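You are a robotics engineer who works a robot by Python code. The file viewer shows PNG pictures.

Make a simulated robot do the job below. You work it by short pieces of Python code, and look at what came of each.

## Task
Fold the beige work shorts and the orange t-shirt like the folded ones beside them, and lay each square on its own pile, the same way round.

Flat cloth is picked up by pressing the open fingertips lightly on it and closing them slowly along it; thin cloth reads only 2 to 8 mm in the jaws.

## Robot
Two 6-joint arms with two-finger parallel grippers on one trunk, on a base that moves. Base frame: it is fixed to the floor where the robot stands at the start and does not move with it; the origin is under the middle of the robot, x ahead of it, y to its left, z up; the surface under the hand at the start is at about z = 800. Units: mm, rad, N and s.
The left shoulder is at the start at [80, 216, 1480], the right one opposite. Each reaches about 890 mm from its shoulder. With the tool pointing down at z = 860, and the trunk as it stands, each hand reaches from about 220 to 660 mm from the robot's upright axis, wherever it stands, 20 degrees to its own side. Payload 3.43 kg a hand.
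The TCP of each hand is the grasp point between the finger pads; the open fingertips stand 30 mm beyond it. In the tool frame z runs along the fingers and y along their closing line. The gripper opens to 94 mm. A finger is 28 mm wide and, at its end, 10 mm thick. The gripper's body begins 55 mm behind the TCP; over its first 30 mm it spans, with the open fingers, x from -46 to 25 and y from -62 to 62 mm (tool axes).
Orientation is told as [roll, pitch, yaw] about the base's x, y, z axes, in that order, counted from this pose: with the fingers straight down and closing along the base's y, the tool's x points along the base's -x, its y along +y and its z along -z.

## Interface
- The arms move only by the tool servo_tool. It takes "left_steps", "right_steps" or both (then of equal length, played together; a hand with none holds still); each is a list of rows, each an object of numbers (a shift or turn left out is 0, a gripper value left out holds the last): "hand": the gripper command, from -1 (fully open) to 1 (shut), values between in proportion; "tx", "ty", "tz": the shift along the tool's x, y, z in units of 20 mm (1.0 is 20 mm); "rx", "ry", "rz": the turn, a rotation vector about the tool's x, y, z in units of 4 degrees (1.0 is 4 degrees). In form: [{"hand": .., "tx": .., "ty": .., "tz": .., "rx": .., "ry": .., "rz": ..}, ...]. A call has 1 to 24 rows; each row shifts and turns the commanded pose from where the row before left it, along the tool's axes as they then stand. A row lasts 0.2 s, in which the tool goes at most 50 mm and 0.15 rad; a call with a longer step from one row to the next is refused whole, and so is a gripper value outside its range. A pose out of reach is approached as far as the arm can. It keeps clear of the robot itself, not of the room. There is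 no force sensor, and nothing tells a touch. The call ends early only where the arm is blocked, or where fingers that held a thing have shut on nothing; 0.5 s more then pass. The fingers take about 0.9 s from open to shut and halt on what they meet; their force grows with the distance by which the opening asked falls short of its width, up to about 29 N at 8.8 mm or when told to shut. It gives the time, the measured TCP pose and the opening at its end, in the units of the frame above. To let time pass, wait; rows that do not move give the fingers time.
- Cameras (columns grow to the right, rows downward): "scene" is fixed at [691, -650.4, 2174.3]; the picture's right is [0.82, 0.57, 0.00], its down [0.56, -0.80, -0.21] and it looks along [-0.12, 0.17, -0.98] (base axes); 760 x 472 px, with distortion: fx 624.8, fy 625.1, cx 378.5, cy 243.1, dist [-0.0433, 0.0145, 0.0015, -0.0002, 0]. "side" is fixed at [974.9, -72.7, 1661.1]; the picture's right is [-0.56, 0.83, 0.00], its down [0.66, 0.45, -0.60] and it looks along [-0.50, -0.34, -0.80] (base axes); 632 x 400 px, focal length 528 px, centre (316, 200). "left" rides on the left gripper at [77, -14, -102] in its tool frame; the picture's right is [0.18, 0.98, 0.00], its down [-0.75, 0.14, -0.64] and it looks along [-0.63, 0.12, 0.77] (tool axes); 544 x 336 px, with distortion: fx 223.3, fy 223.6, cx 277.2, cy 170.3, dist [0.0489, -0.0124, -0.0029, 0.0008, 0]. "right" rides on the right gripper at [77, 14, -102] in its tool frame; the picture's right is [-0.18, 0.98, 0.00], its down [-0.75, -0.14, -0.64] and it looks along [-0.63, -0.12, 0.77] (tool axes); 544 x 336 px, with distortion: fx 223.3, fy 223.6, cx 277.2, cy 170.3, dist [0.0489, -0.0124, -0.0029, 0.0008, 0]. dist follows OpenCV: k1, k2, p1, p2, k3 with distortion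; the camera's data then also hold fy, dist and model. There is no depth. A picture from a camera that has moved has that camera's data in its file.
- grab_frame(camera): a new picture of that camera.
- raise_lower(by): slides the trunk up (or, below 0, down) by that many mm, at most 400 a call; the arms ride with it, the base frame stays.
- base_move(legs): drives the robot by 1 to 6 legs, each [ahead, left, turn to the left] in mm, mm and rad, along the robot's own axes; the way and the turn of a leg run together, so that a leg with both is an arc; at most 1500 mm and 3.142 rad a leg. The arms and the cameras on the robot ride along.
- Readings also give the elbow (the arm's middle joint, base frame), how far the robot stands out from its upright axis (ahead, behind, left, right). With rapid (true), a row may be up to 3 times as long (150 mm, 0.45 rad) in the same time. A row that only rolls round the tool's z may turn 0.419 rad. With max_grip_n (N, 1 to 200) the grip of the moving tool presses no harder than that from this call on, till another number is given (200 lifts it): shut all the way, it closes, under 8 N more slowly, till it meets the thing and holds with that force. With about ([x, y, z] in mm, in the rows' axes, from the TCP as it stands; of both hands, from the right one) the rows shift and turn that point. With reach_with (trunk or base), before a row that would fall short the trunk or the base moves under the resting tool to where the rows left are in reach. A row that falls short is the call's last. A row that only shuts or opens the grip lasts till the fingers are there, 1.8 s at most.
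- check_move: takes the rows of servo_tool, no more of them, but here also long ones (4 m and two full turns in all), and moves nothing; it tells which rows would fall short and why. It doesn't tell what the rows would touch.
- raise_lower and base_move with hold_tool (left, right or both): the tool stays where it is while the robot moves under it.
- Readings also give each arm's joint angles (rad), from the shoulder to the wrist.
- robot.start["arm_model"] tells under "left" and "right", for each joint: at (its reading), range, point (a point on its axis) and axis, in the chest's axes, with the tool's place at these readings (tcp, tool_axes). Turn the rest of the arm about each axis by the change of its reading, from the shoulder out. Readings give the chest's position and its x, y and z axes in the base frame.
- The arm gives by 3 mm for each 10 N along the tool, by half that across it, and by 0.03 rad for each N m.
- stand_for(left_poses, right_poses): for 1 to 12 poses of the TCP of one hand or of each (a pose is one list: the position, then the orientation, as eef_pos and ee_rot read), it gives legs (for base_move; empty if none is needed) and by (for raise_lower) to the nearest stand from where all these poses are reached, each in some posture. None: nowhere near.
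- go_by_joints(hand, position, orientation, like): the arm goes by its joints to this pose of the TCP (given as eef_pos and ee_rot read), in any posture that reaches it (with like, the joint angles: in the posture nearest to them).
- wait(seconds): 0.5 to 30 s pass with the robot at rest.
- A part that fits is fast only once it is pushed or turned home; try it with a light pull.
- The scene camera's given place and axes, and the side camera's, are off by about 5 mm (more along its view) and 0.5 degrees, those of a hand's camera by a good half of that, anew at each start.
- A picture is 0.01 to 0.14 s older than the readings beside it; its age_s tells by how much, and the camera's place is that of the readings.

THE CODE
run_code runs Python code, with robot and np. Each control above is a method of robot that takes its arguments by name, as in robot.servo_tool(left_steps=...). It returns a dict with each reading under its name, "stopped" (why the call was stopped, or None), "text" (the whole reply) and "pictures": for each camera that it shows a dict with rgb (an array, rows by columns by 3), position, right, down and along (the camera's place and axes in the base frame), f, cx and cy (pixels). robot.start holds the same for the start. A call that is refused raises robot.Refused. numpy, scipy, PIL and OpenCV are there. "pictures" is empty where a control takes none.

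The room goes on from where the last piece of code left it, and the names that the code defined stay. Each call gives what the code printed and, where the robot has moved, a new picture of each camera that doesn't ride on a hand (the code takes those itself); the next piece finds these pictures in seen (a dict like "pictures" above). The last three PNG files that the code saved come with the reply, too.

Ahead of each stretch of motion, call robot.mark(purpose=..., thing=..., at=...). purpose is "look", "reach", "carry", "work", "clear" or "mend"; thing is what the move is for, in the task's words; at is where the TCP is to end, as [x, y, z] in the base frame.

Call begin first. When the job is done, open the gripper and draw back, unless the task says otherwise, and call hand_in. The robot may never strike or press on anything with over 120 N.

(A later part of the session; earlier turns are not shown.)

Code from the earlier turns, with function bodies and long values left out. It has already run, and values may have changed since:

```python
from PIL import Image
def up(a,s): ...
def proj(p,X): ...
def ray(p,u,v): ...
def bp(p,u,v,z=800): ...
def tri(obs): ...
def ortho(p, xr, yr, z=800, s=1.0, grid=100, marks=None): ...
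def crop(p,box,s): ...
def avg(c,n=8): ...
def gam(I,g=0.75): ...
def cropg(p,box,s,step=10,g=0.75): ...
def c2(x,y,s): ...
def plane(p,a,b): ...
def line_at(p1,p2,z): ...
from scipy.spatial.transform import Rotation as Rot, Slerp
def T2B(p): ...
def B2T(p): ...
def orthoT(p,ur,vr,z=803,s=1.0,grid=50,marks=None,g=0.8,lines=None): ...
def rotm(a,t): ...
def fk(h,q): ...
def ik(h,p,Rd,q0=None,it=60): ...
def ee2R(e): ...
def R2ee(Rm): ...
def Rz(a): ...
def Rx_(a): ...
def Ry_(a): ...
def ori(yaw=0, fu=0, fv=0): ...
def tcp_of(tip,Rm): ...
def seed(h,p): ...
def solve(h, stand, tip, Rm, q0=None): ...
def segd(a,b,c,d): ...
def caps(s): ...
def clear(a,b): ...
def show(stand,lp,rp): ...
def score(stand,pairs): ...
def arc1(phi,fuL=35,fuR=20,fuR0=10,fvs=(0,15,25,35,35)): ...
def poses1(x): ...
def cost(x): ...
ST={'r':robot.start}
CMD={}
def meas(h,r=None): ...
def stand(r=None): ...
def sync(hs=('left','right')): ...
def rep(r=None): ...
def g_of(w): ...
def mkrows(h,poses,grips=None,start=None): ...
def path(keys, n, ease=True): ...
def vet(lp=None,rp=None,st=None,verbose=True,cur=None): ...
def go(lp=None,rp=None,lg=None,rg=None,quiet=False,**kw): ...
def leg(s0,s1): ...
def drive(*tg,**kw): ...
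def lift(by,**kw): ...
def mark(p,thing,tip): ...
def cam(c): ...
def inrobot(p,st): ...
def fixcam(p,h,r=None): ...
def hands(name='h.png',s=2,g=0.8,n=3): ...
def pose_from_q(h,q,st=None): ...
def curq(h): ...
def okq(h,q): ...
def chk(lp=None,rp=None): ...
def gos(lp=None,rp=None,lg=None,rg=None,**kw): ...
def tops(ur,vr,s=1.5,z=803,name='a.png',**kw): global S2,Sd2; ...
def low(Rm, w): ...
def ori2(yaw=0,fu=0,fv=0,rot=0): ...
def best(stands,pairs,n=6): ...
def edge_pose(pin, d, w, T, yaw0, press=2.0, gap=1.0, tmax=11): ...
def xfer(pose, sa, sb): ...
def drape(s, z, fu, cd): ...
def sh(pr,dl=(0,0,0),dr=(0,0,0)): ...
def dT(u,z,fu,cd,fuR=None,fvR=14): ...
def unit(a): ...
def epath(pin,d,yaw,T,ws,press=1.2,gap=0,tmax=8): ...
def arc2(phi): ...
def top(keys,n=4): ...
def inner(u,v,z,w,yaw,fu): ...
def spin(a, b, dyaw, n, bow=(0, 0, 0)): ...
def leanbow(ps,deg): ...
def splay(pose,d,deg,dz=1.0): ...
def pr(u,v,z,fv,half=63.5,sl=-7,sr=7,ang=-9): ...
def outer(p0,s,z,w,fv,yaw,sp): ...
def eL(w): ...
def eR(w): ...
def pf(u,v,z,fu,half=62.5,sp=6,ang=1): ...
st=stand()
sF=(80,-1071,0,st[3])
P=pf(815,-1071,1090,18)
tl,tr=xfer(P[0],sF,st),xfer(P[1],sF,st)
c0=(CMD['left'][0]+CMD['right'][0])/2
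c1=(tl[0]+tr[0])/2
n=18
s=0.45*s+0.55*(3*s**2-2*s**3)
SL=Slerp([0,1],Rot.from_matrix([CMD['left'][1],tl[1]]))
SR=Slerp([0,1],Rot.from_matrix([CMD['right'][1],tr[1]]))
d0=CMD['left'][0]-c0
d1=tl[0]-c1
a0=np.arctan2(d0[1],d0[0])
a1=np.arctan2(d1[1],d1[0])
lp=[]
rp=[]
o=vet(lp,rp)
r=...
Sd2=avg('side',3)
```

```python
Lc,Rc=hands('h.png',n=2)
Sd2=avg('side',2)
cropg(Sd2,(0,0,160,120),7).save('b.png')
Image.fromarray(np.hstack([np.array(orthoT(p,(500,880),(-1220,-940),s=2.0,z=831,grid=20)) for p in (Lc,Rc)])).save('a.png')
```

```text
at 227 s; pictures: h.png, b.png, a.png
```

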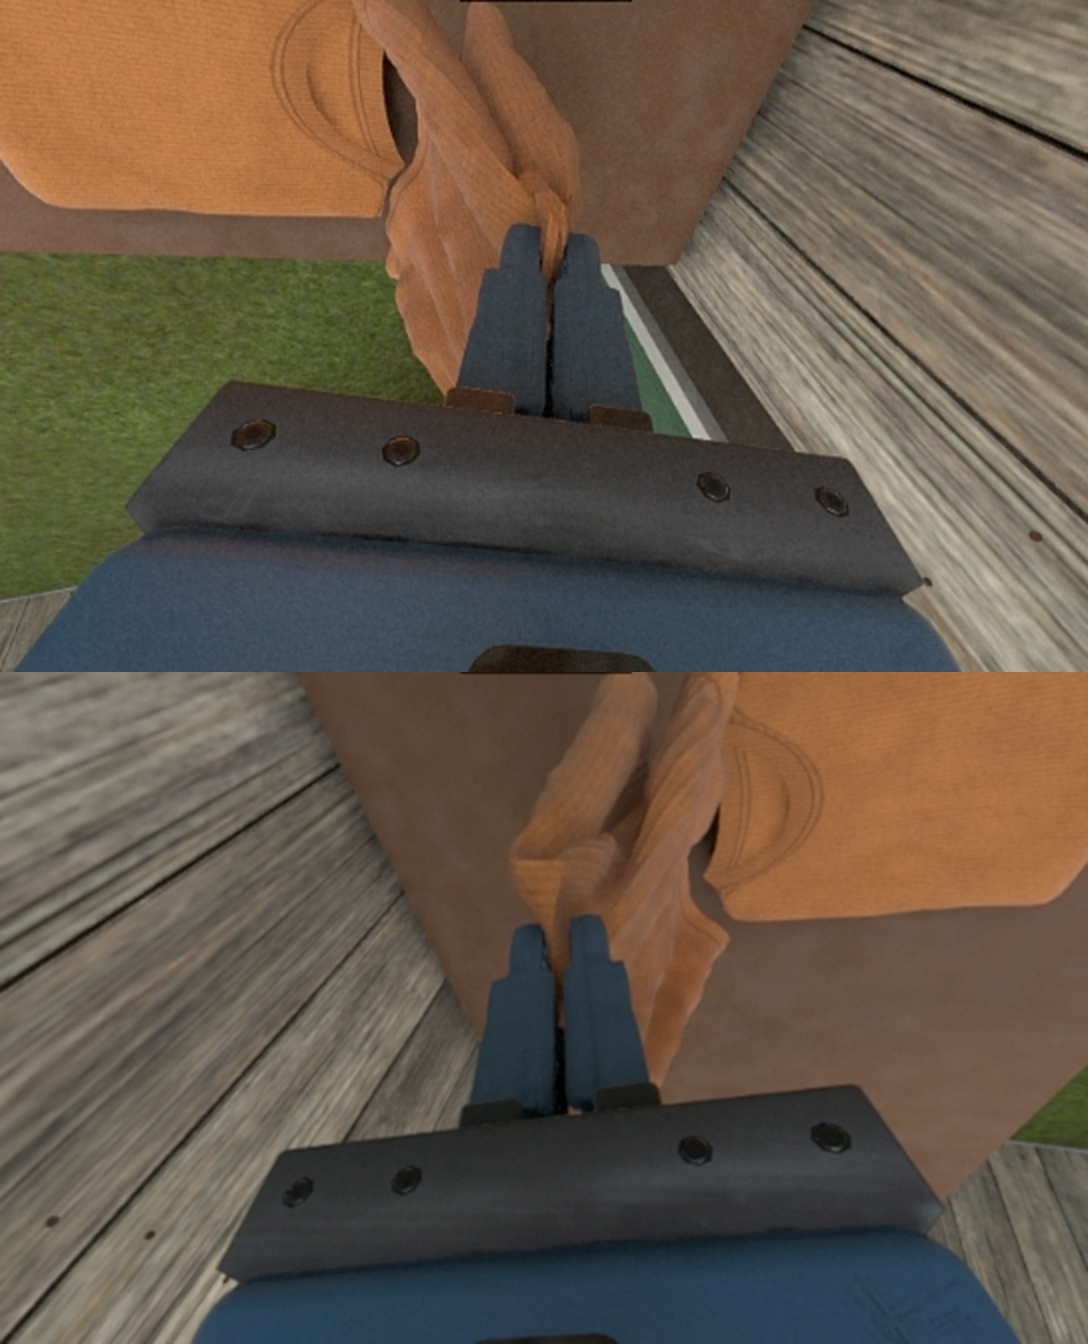

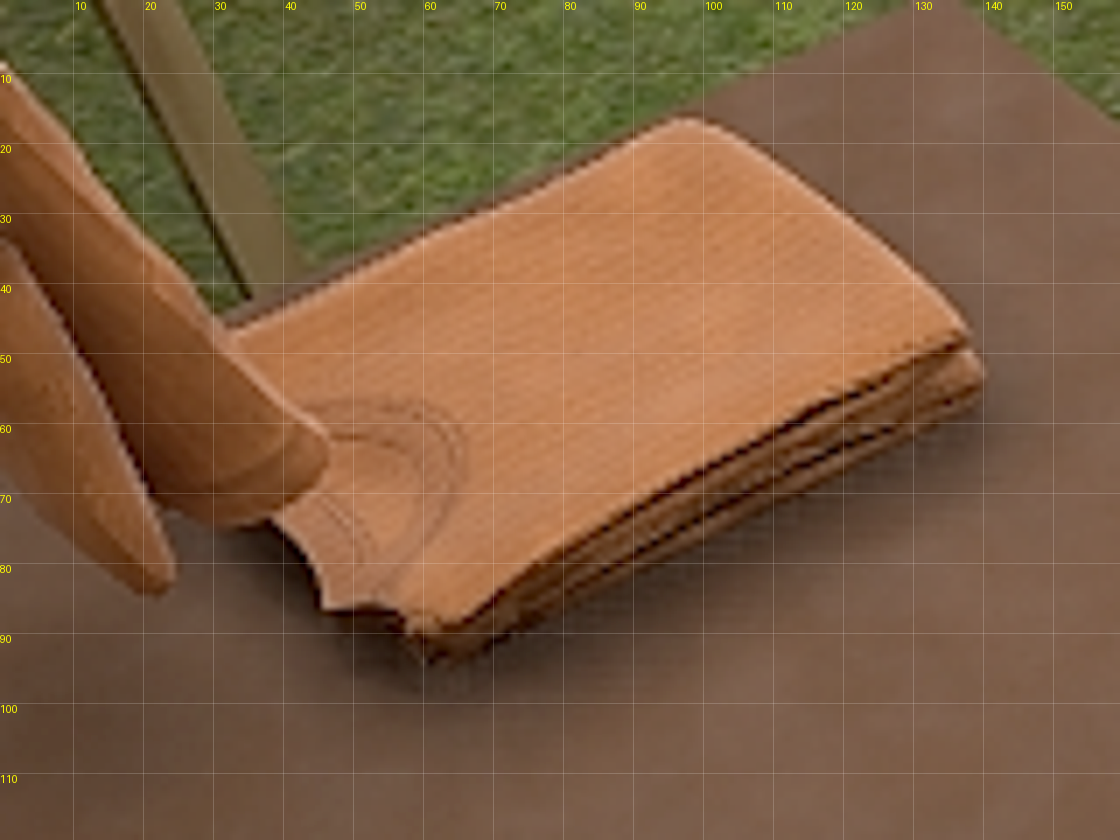

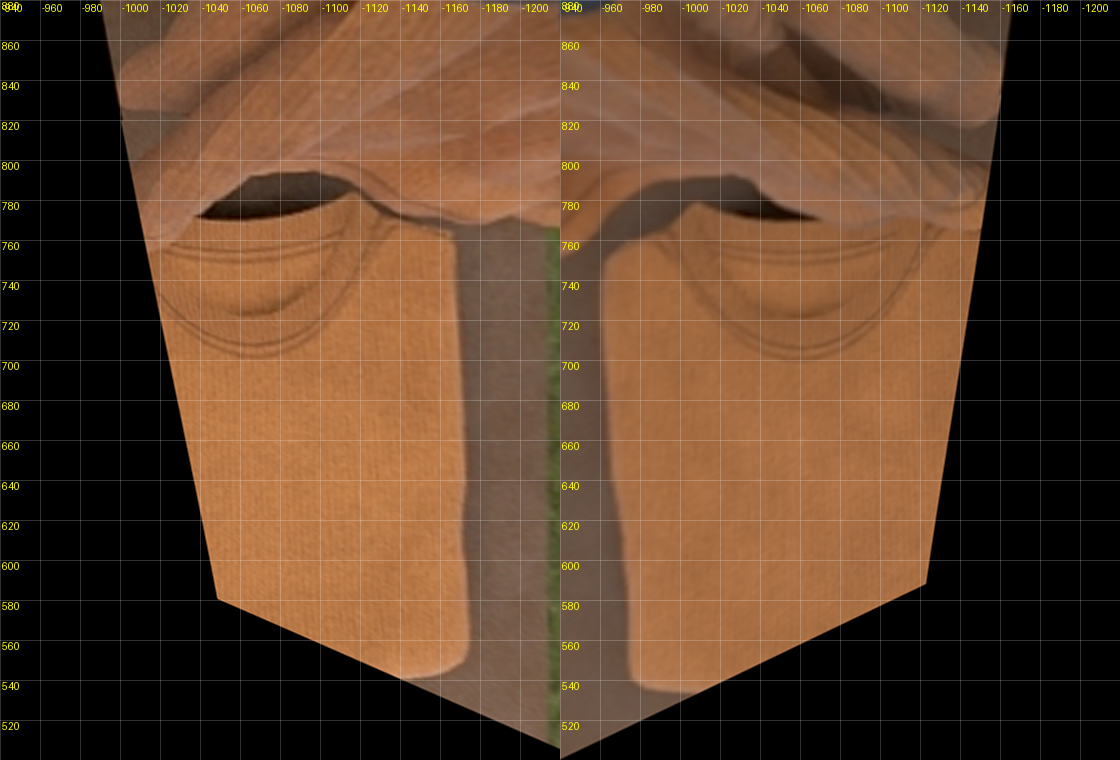

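```python
vc=lambda u:-1071+(u-565)*np.tan(np.radians(2.7))
K=[(828,1062,18),(806,1038,20),(760,1010,25),(708,968,31),(658,924,38),(612,882,44),(574,852,49)]
Ks=[pf(u,vc(u),z,f,ang=2.7) for u,z,f in K]
lp=path([CMD['left']]+[k[0] for k in Ks],24); rp=path([CMD['right']]+[k[1] for k in Ks],24)
print(np.array([(p[0]+q[0])/2 for p,q in zip(lp,rp)]).round(0).T)
mark('carry','orange t-shirt onto its pile',lp[-1][0])
gos(lp,rp)
Lc,Rc=hands('h.png',n=2)
Sd2=avg('side',3)
cropg(Sd2,(0,0,160,120),7).save('b.png')
Image.fromarray(np.hstack([np.array(orthoT(p,(500,880),(-1220,-940),s=1.6,z=846,grid=20)) for p in (Lc,Rc,Sd2)])).save('a.png')
```

```text
[[  816.   821.   825.   827.   828.   823.   815.   804.   790.   772.
    754.   734.   715.   696.   678.   660.   644.   629.   616.   604.
    594.   586.   579.   574.]
 [-1073. -1068. -1063. -1060. -1059. -1059. -1059. -1060. -1060. -1061.
  -1062. -1063. -1064. -1065. -1066. -1067. -1067. -1068. -1069. -1069.
  -1070. -1070. -1070. -1071.]
 [ 1086.  1081.  1074.  1067.  1060.  1053.  1045.  1037.  1028.  1018.
   1005.   990.   974.   958.   942.   926.   911.   897.   885.   876.
    867.   861.   856.   852.]]
vet e0.2 marL 0.46 marR 0.46 elbL 0.92 elbR 0.81 clr 38 elz 1130 maxv -857 steps [26.84  0.04] [26.84  0.04]
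t 232.5 stop None stand [ 7.5600e+01 -1.0832e+03  5.0000e-01  1.4944e+03]
  left tip [  571.6 -1008.9   854.1] err [ 0.5 -0.8  2.1] rot err 0.005 w 6.9 q [-0.517, -0.159, 0.0, 1.449, -0.66, -0.585, -0.545]
  right tip [  577.5 -1132.2   853.6] err [0.6 0.8 1.6] rot err 0.011 w 7.2 q [-0.515, -0.141, 0.0, 1.426, -0.593, -0.531, -0.653]
at 234 s; pictures: scene, side, h.png, b.png, a.png
```

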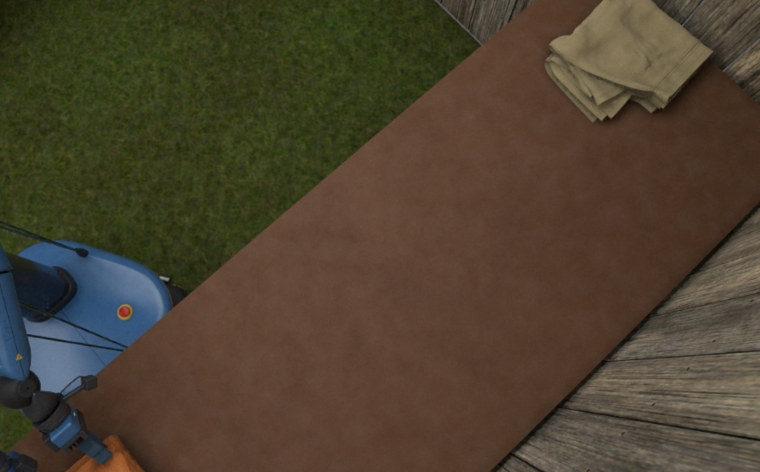

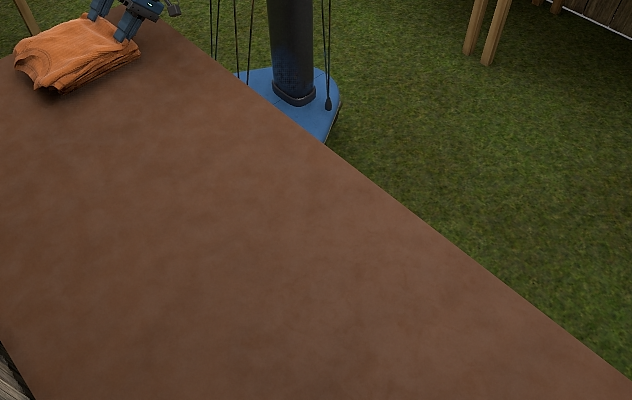

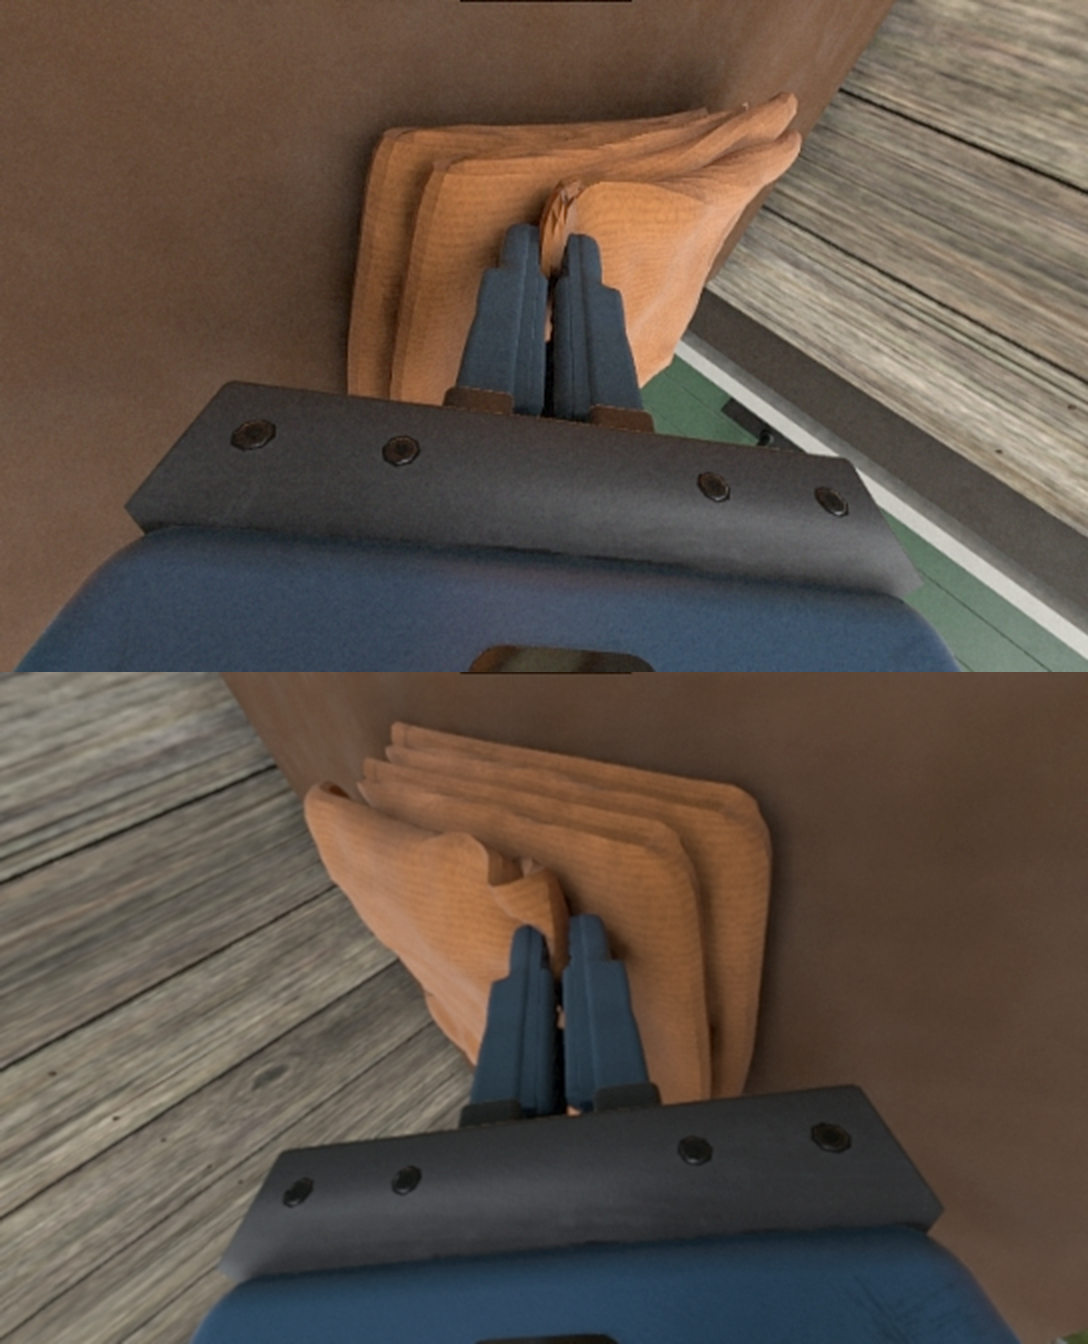

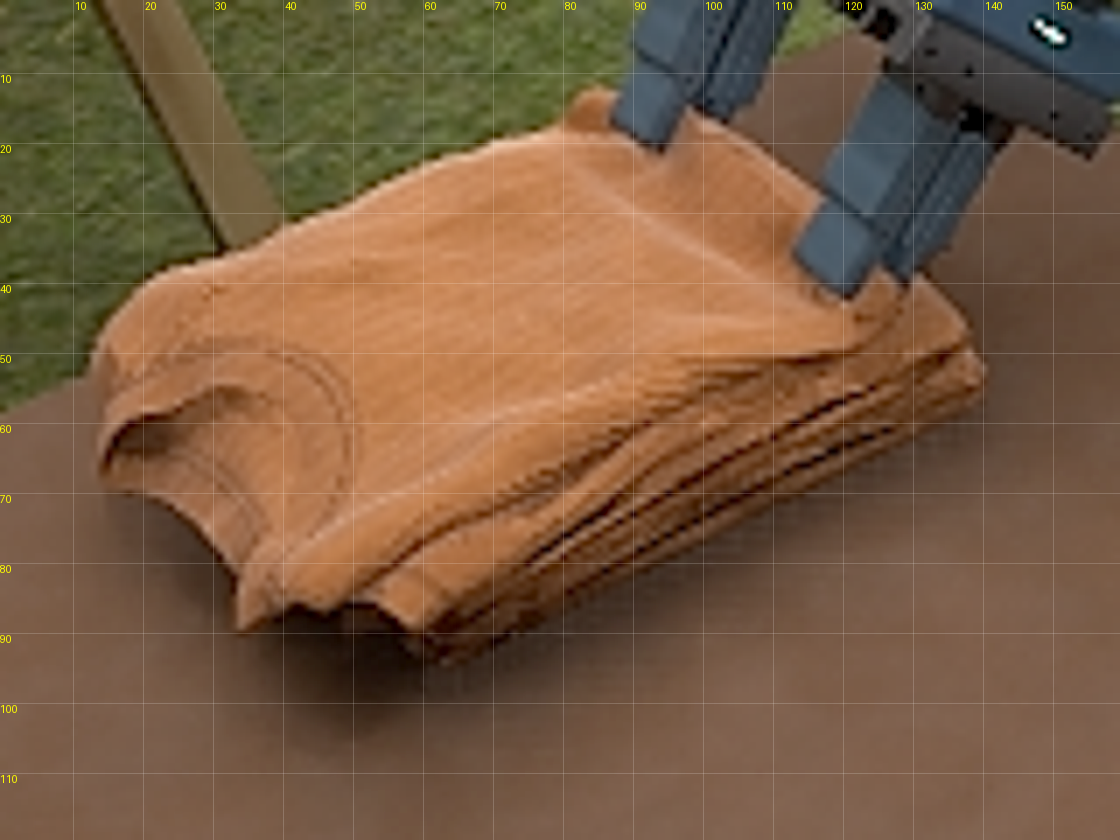

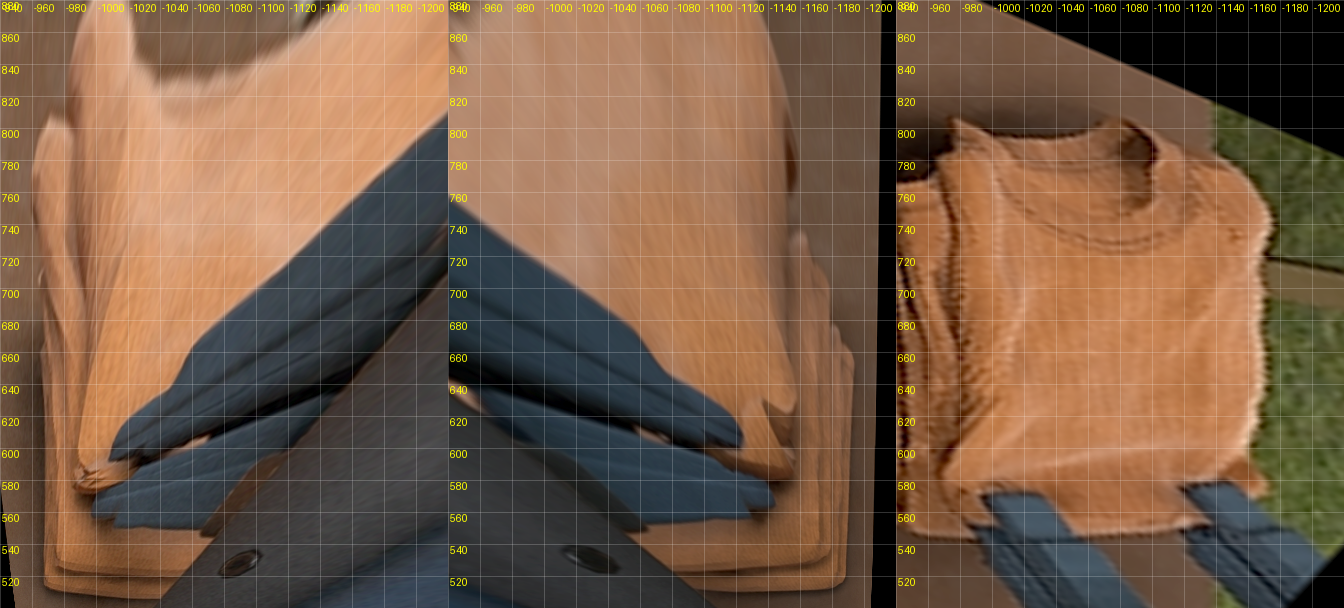

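```python
Image.fromarray(np.vstack([np.array(cropg(Lc,(250,30,420,140),6.5)),np.array(cropg(Rc,(130,15,300,125),6.5))])).save('a.png')
def T(*o):
    X,e=tri(o); return B2T(X).round(1),e
print('hem L',T((Sd2,58,88),(Lc,397,49)))
print('shoulder L',T((Sd2,45,86),(Lc,400,69)))
print('shoulder R',T((Sd2,13,49),(Rc,156,60)))
for nm,px in (('tipL',(33.5,89.5)),('tipR',(14,66)),('pile tipL',(45.5,86.5)),('hemL',(58,88)),('shR',(13,49))):
    print(nm,[B2T(bp(Sd2,*px,z=z)).round(0) for z in (831,840,850,860)])
```

```text
hem L (array([ 762.6, -955.9,  845.3]), [array([-2.3, -2.7]), array([-2.3, -6.7])])
shoulder L (array([ 782.8, -973. ,  854.7]), [array([-2.6, -3.5]), array([-2.6, -7.3])])
shoulder R (array([  779.4, -1153.3,   852.1]), [array([-2.5, -2.2]), array([6.8, 1.6])])
tipL [array([ 804., -997.,  831.]), array([ 805., -985.,  840.]), array([ 807., -971.,  850.]), array([ 809., -957.,  860.])]
tipR [array([  800., -1109.,   831.]), array([  802., -1096.,   840.]), array([  804., -1081.,   850.]), array([  806., -1066.,   860.])]
pile tipL [array([ 778., -988.,  831.]), array([ 780., -975.,  840.]), array([ 783., -962.,  850.]), array([ 785., -948.,  860.])]
hemL [array([ 760., -963.,  831.]), array([ 762., -951.,  840.]), array([ 764., -937.,  850.]), array([ 767., -924.,  860.])]
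shR [array([  774., -1174.,   831.]), array([  776., -1160.,   840.]), array([  778., -1144.,   850.]), array([  781., -1128.,   860.])]
at 234 s; pictures: a.png
```

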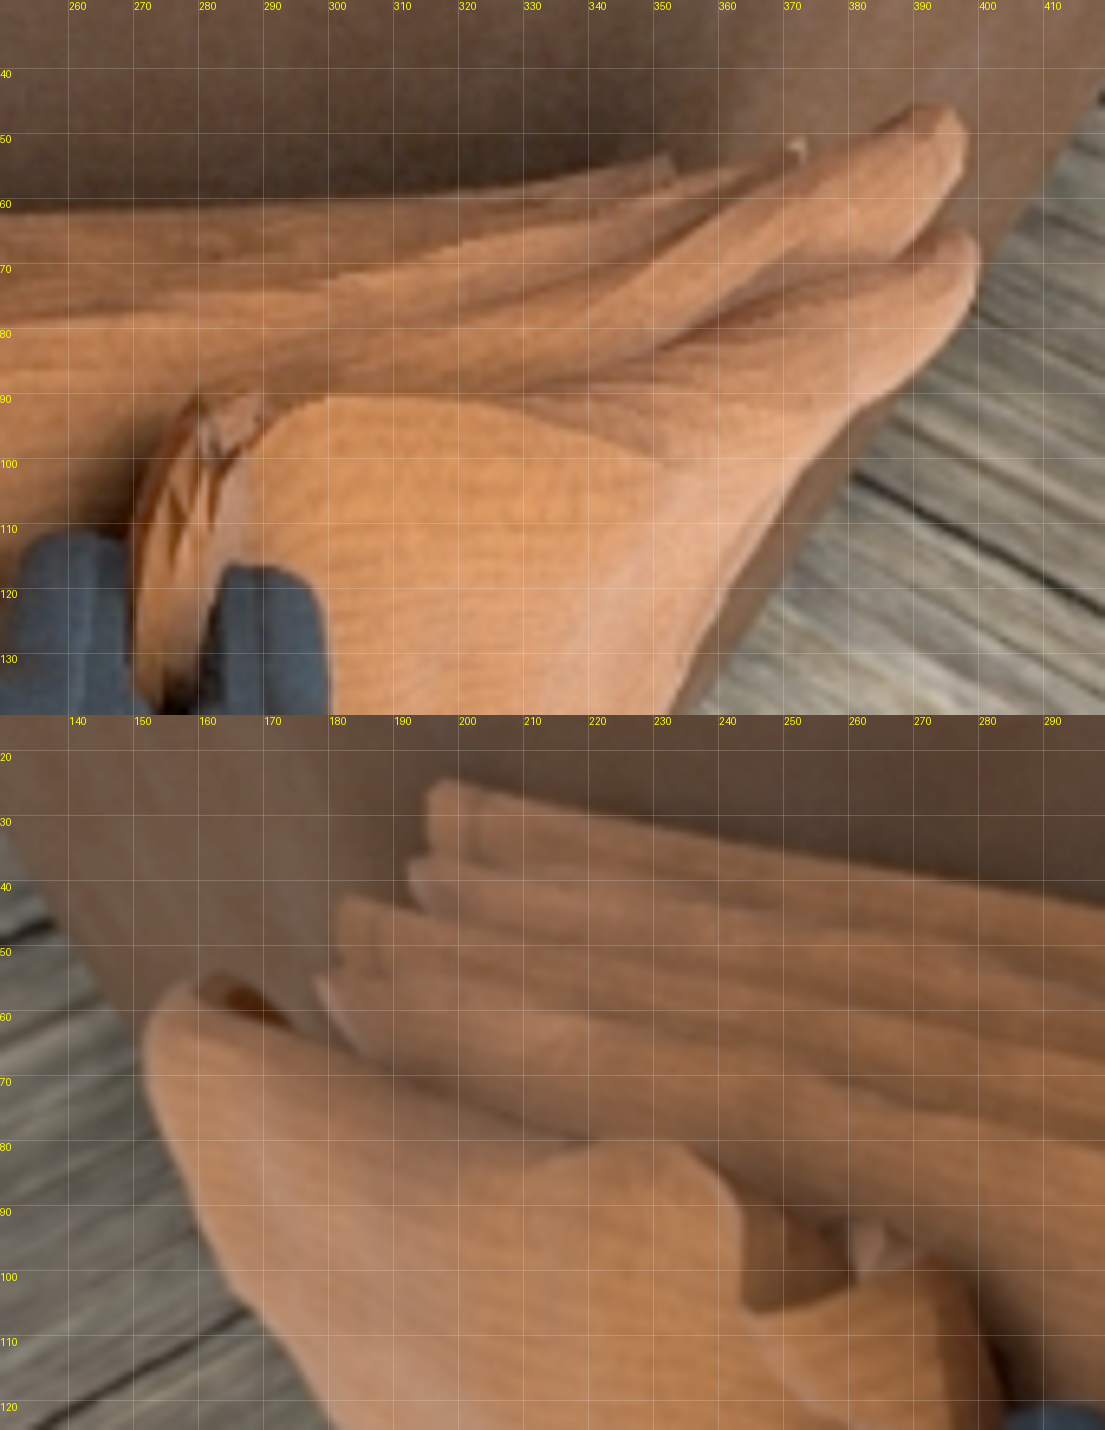

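```python
el=(np.array([552.5,-1011.5,844.5]),Rz(3.5)@ori(270,50,-5)); er=(np.array([562,-1135.5,846.]),Rz(3.5)@ori(90,50,5))
lp=path([CMD['left'],el],5); rp=path([CMD['right'],er],5)
gos(lp,rp)
Lc,Rc=hands('h.png',n=2)
Sd2=avg('side',3)
cropg(Sd2,(0,0,160,120),7).save('b.png')
```

```text
vet e0.2 marL 0.39 marR 0.44 elbL 1.43 elbR 1.42 clr 36 elz 1131 maxv -851 steps [5.27 0.01] [4.23 0.01]
t 238.1 stop None stand [ 7.4700e+01 -1.0833e+03  5.0000e-01  1.4943e+03]
  left tip [  553.4 -1011.9   849.2] err [ 0.9 -0.4  4.7] rot err 0.018 w 7.2 q [-0.59, -0.185, 0.0, 1.436, -0.824, -0.609, -0.347]
  right tip [  564.  -1134.3   850.6] err [2.  1.2 4.6] rot err 0.020 w 7.5 q [-0.541, -0.173, 0.0, 1.429, -0.695, -0.508, -0.56]
at 240 s; pictures: scene, side, h.png, b.png
```

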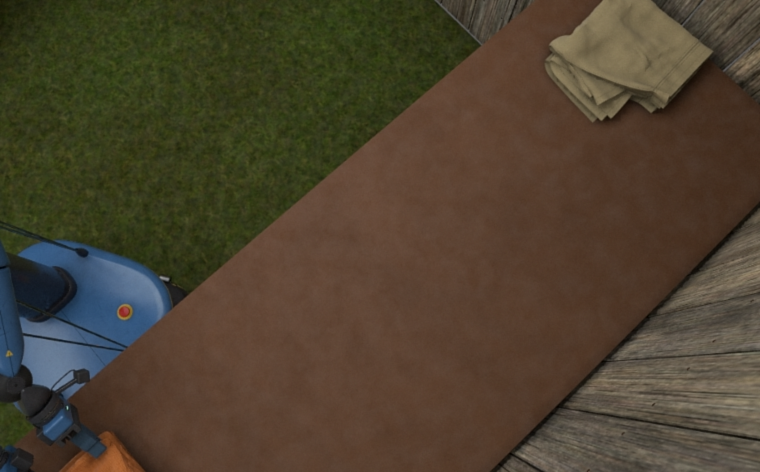

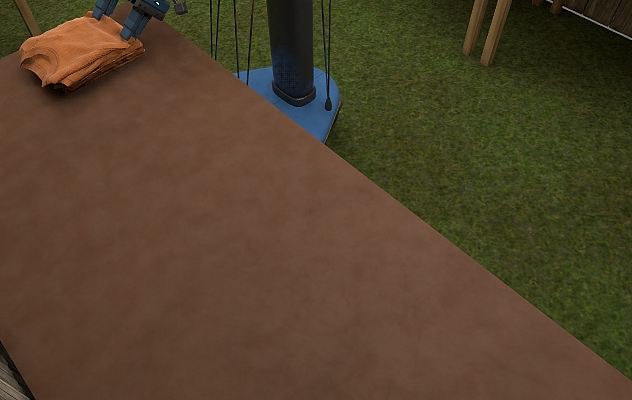

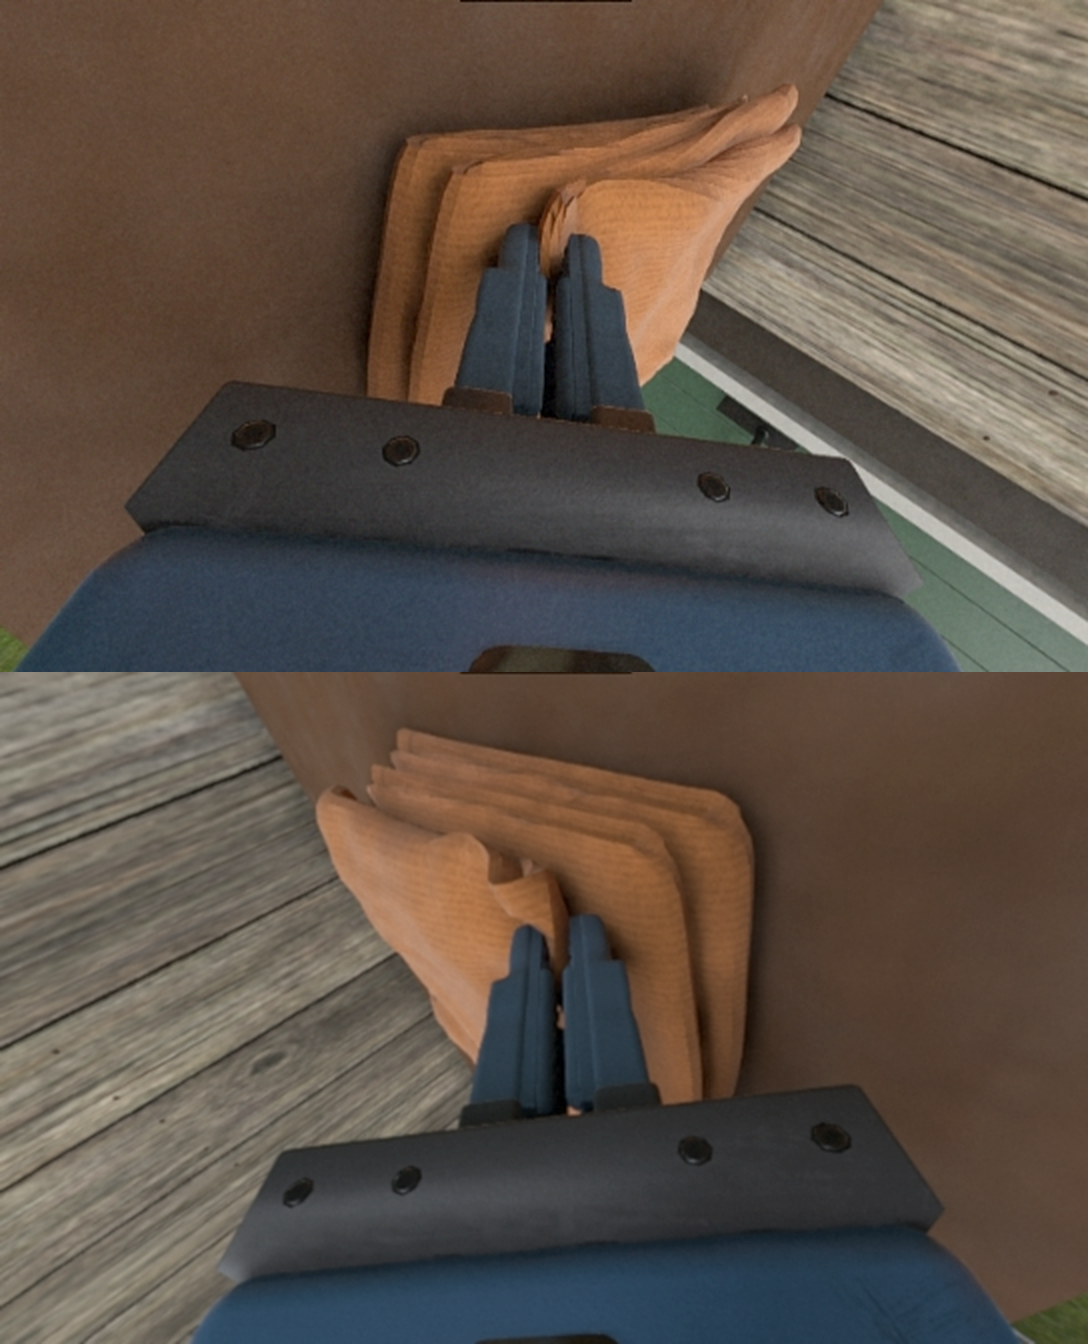

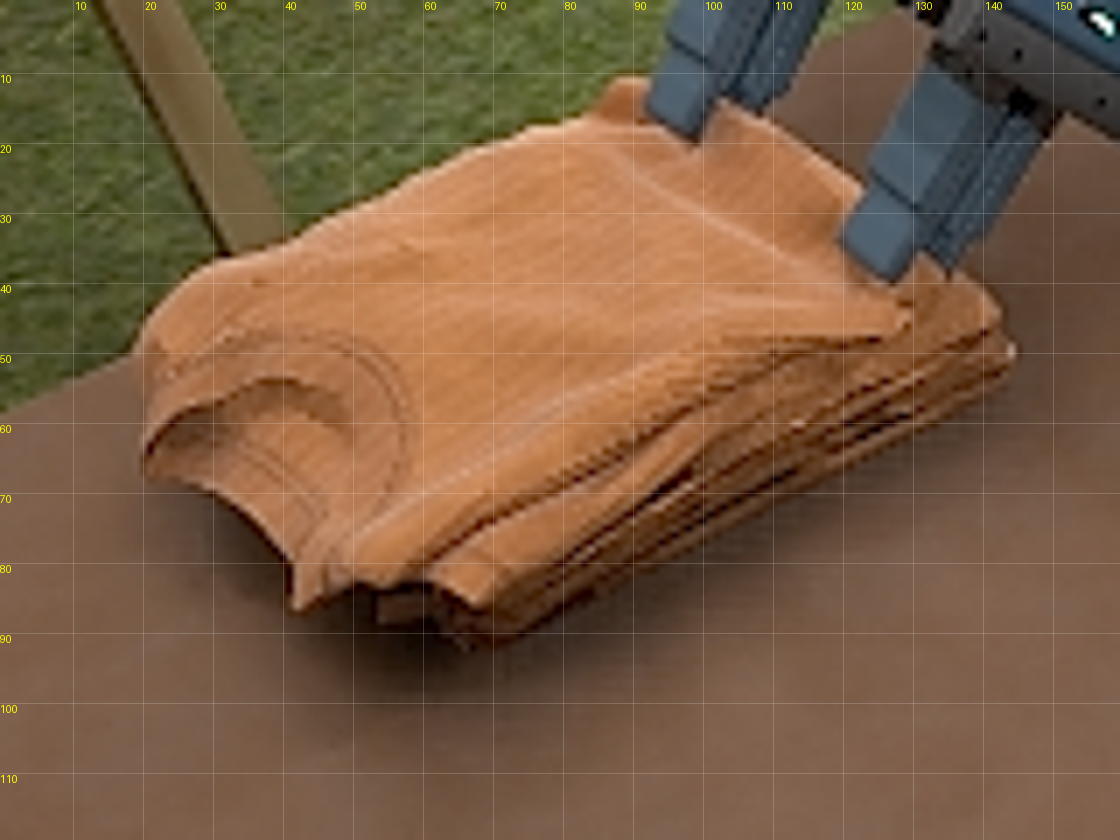

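```python
for nm,a,b,z in (('pile near-left bottom',(140,54),(144.5,51.5),806),('pile far-left bottom',(62,94.5),(66.5,92.5),803),('pile near-left top',(137.5,47.5),(142.5,45),826),('tipL',(33.5,89.5),(42,87),838),('tipR',(14,66),(20,65),838),('hemL',(58,88),(67.5,85.5),843)):
    A_,B_=B2T(bp(Sd2,*a,z=z)),B2T(bp(Sd2,*b,z=z)); print(nm,A_.round(0),B_.round(0),(B_-A_).round(1))
Image.fromarray(np.hstack([np.array(orthoT(p,(480,640),(-1220,-940),s=2.2,z=828,grid=20)) for p in (Lc,Rc)])).save('a.png')
```

```text
pile near-left bottom [ 540. -973.  806.] [ 526. -974.  806.] [-13.9  -0.9   0. ]
pile far-left bottom [ 756. -972.  803.] [ 745. -971.  803.] [-11.2   0.8   0. ]
pile near-left top [ 541. -974.  826.] [ 526. -974.  826.] [-14.7  -0.1   0. ]
tipL [ 805. -987.  838.] [ 787. -982.  838.] [-18.3   5.3   0. ]
tipR [  802. -1099.   838.] [  790. -1093.   838.] [-12.2   6.3   0. ]
hemL [ 763. -947.  843.] [ 742. -940.  843.] [-20.1   7.    0. ]
at 240 s; pictures: a.png
```

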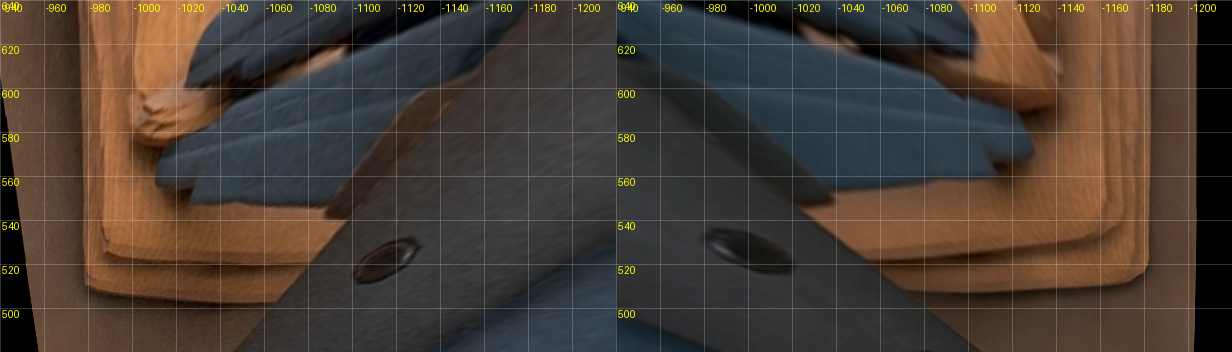

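```python
l0,r0=CMD['left'],CMD['right']
mk=lambda p0,d:(p0[0]+np.array(d,float),p0[1])
Dl=[(0.5,0,6),(0,0,11),(-3,-0.3,12),(-8,-1,12),(-13,-1.6,12),(-17,-2,11.5),(-18.5,-2.2,11)]
Dr=[(1,0.5,6),(1,0.5,10),(-2,0,11),(-6,-0.6,11),(-11,-1.2,11),(-14,-1.6,10.5),(-15.5,-1.8,10)]
lp=[mk(l0,d) for d in Dl]; rp=[mk(r0,d) for d in Dr]
mark('mend','orange t-shirt square on its pile',lp[-1][0])
gos(lp,rp)
Lc,Rc=hands('h.png',n=2)
Sd2=avg('side',3)
cropg(Sd2,(0,0,160,120),7).save('b.png')
Image.fromarray(np.hstack([np.array(orthoT(p,(480,640),(-1220,-940),s=2.2,z=828,grid=20)) for p in (Lc,Rc)])).save('a.png')
```

```text
vet e0.1 marL 0.35 marR 0.41 elbL 1.45 elbR 1.44 clr 35 elz 1131 maxv -840 steps [6.02 0.  ] [6.1 0. ]
t 241.8 stop None stand [ 7.6200e+01 -1.0831e+03  5.0000e-01  1.4942e+03]
  left tip [  533.8 -1013.7   856.1] err [-0.2  0.   0.6] rot err 0.004 w 6.6 q [-0.637, -0.234, 0.0, 1.513, -0.799, -0.667, -0.349]
  right tip [  547.3 -1137.9   856.2] err [ 0.8 -0.6  0.2] rot err 0.007 w 7.2 q [-0.564, -0.222, 0.0, 1.503, -0.668, -0.548, -0.576]
at 242 s; pictures: scene, side, h.png, b.png, a.png
```

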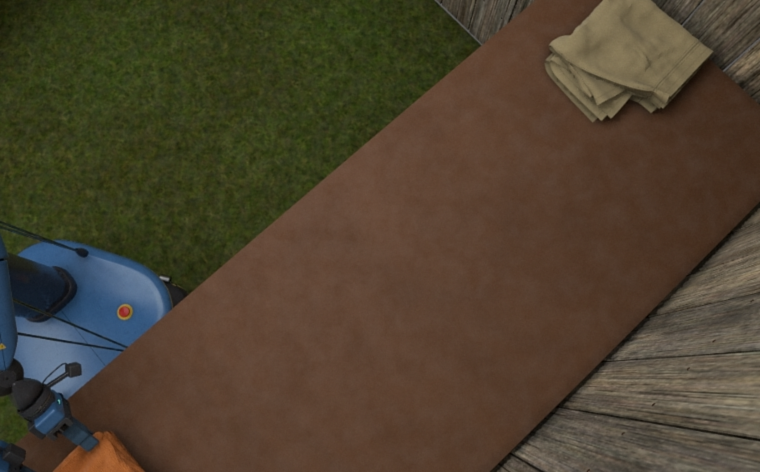

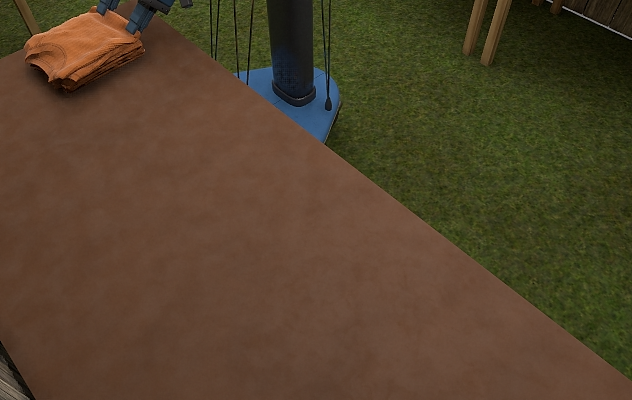

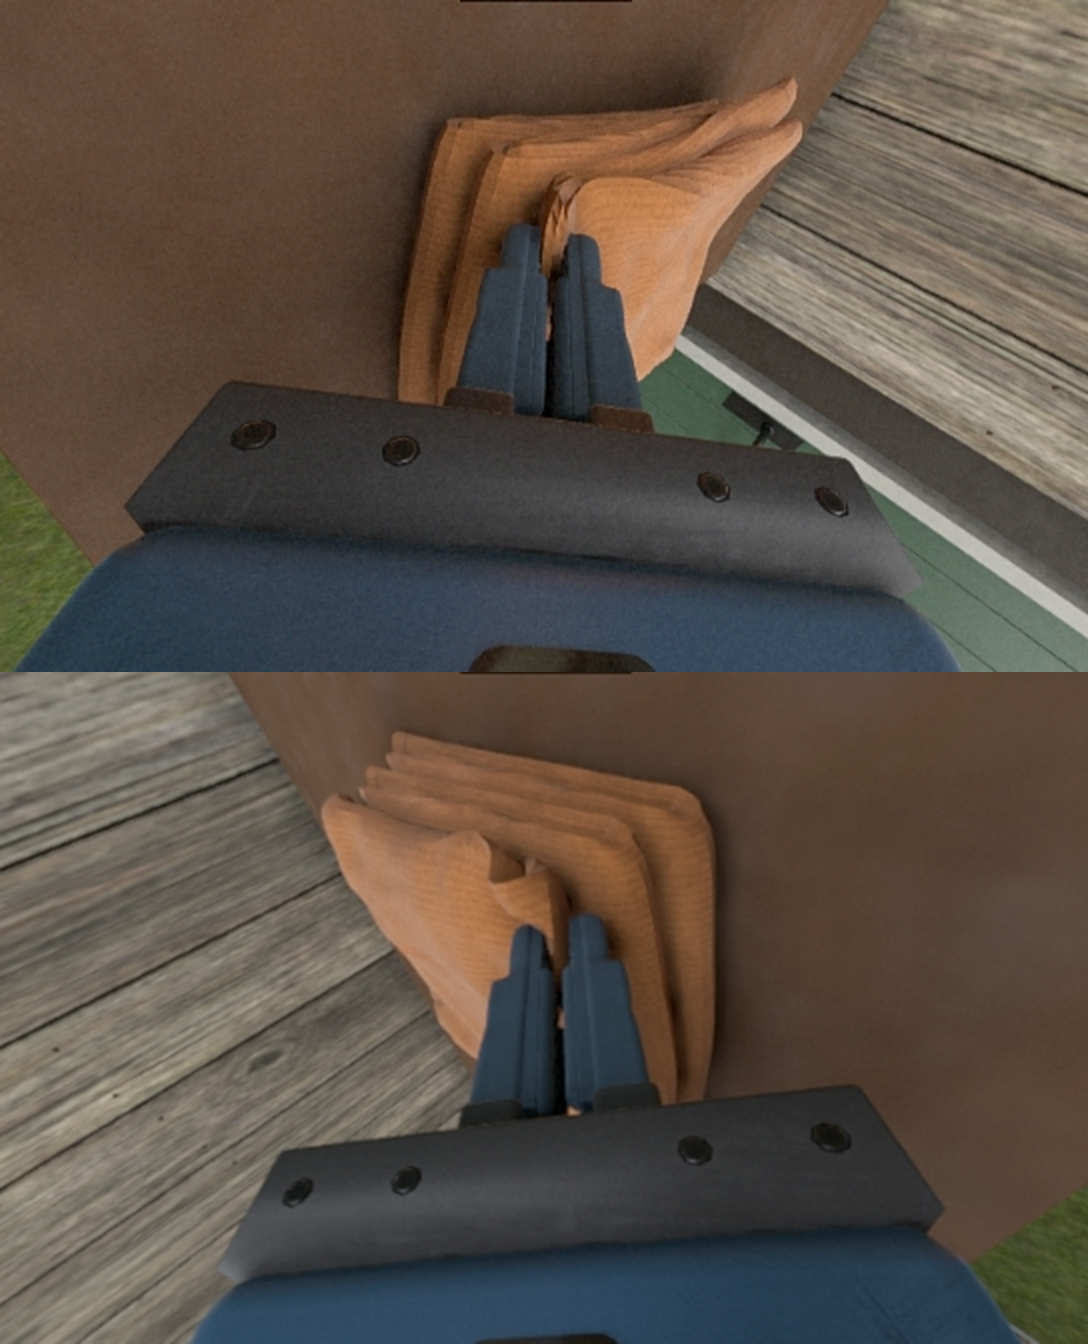

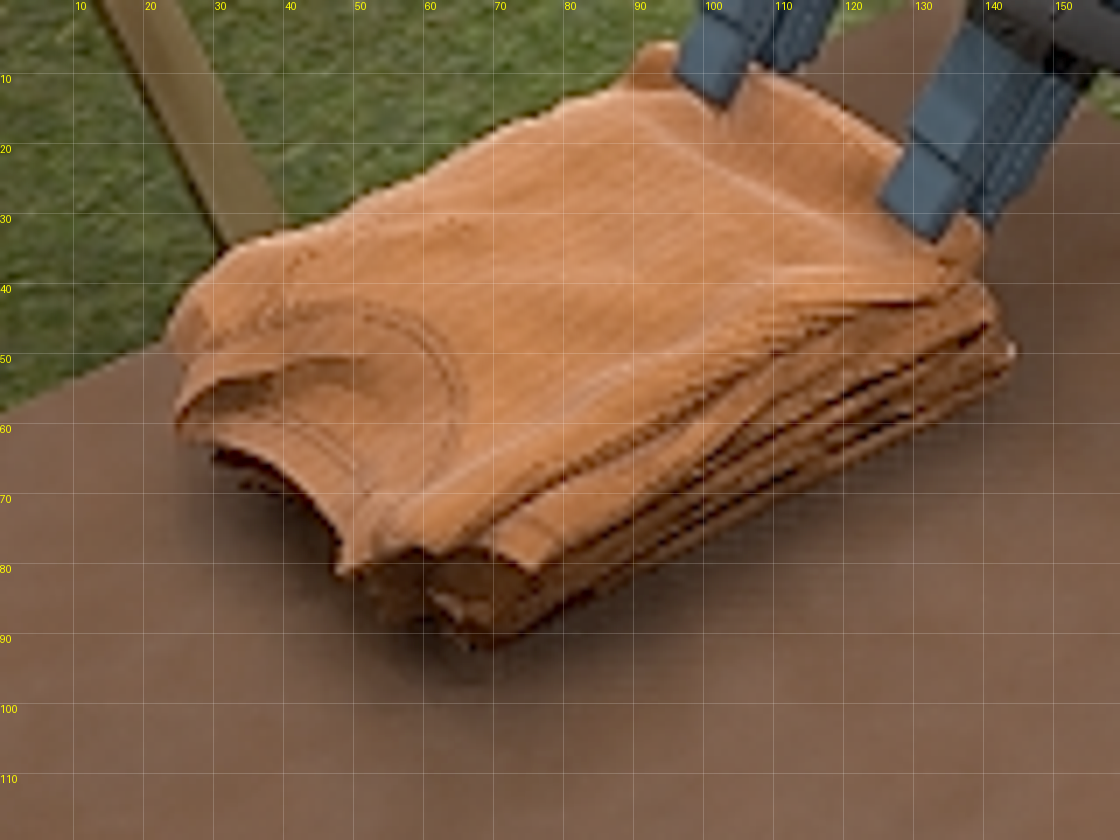

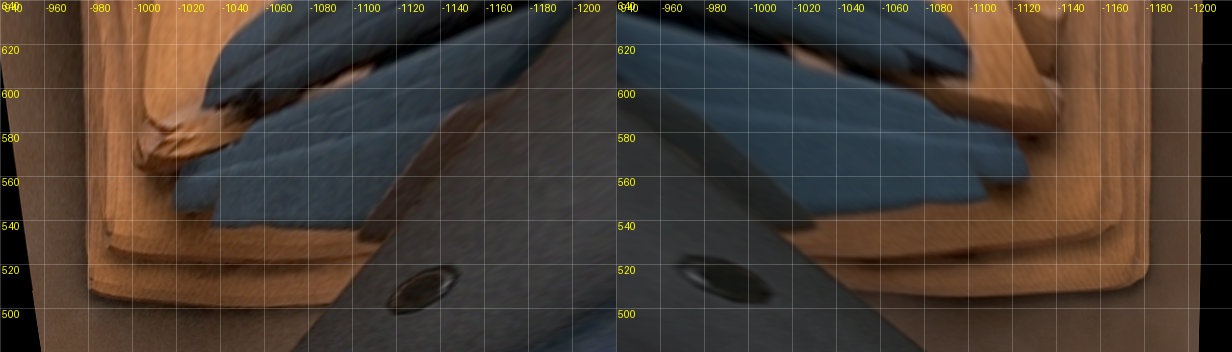

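```python
for nm,px,z in (('tipL',(48,81.5),848),('tipR',(25,60),848)): print(nm,B2T(bp(Sd2,*px,z=z)).round(0))
def lower(p0,u,z,w):
    Rm=p0[1]; y=Rm[:,1]*np.sign(Rm[2,1])
    return (np.array([u,p0[0][1]+(u-p0[0][0])*0.05,z])+y*w/2*np.array([1,0,1]),Rm)
W=[7,16,28,34,34,34,34,34,34,34,34,34,34]
Lr=[(531.7,853.2),(531.7,853),(531.7,853),(527,851.5),(518,848),(511,841),(508,833),(508,827),(508,827),(506,838),(496,862),(484,895),(476,920)]
Rr_=[(544.5,853.2),(544.5,853),(544.5,853),(539,852),(528,849),(520,844),(517,837),(517,831),(517,831),(515,841),(503,864),(488,896),(480,920)]
lp=[lower(CMD['left'],u,z,w) for (u,z),w in zip(Lr,W)]; rp=[lower(CMD['right'],u,z,w) for (u,z),w in zip(Rr_,W)]
gs=[g_of(w) for w in [22,34]+[34]*11]
mark('clear','orange t-shirt',lp[-1][0])
gos(lp,rp,gs,gs)
Lc,Rc=hands('h.png',n=2)
Sd2=avg('side',3)
cropg(Sd2,(0,0,160,120),7).save('b.png')
Image.fromarray(np.hstack([np.array(orthoT(p,(480,860),(-1220,-920),s=1.5,z=850,grid=20)) for p in (Lc,Rc,Sd2)])).save('a.png')
```

```text
tipL [ 770. -977.  848.]
tipR [  775. -1087.   848.]
vet e0.2 marL 0.20 marR 0.28 elbL 1.46 elbR 1.48 clr 35 elz 1132 maxv -796 steps [35.12  0.  ] [35.35  0.  ]
t 249.8 stop None stand [ 7.6500e+01 -1.0831e+03  5.0000e-01  1.4942e+03]
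  left tip [  486.7 -1016.8   933.1] err [-0.1 -0.2  0.1] rot err 0.004 w 33.6 q [-0.78, -0.387, 0.0, 1.881, -0.726, -0.92, -0.415]
  right tip [  491.6 -1140.9   932.7] err [ 0.6 -0.3 -0.3] rot err 0.006 w 34.2 q [-0.7, -0.408, 0.0, 1.894, -0.621, -0.792, -0.604]
at 250 s; pictures: scene, side, h.png, b.png, a.png
```

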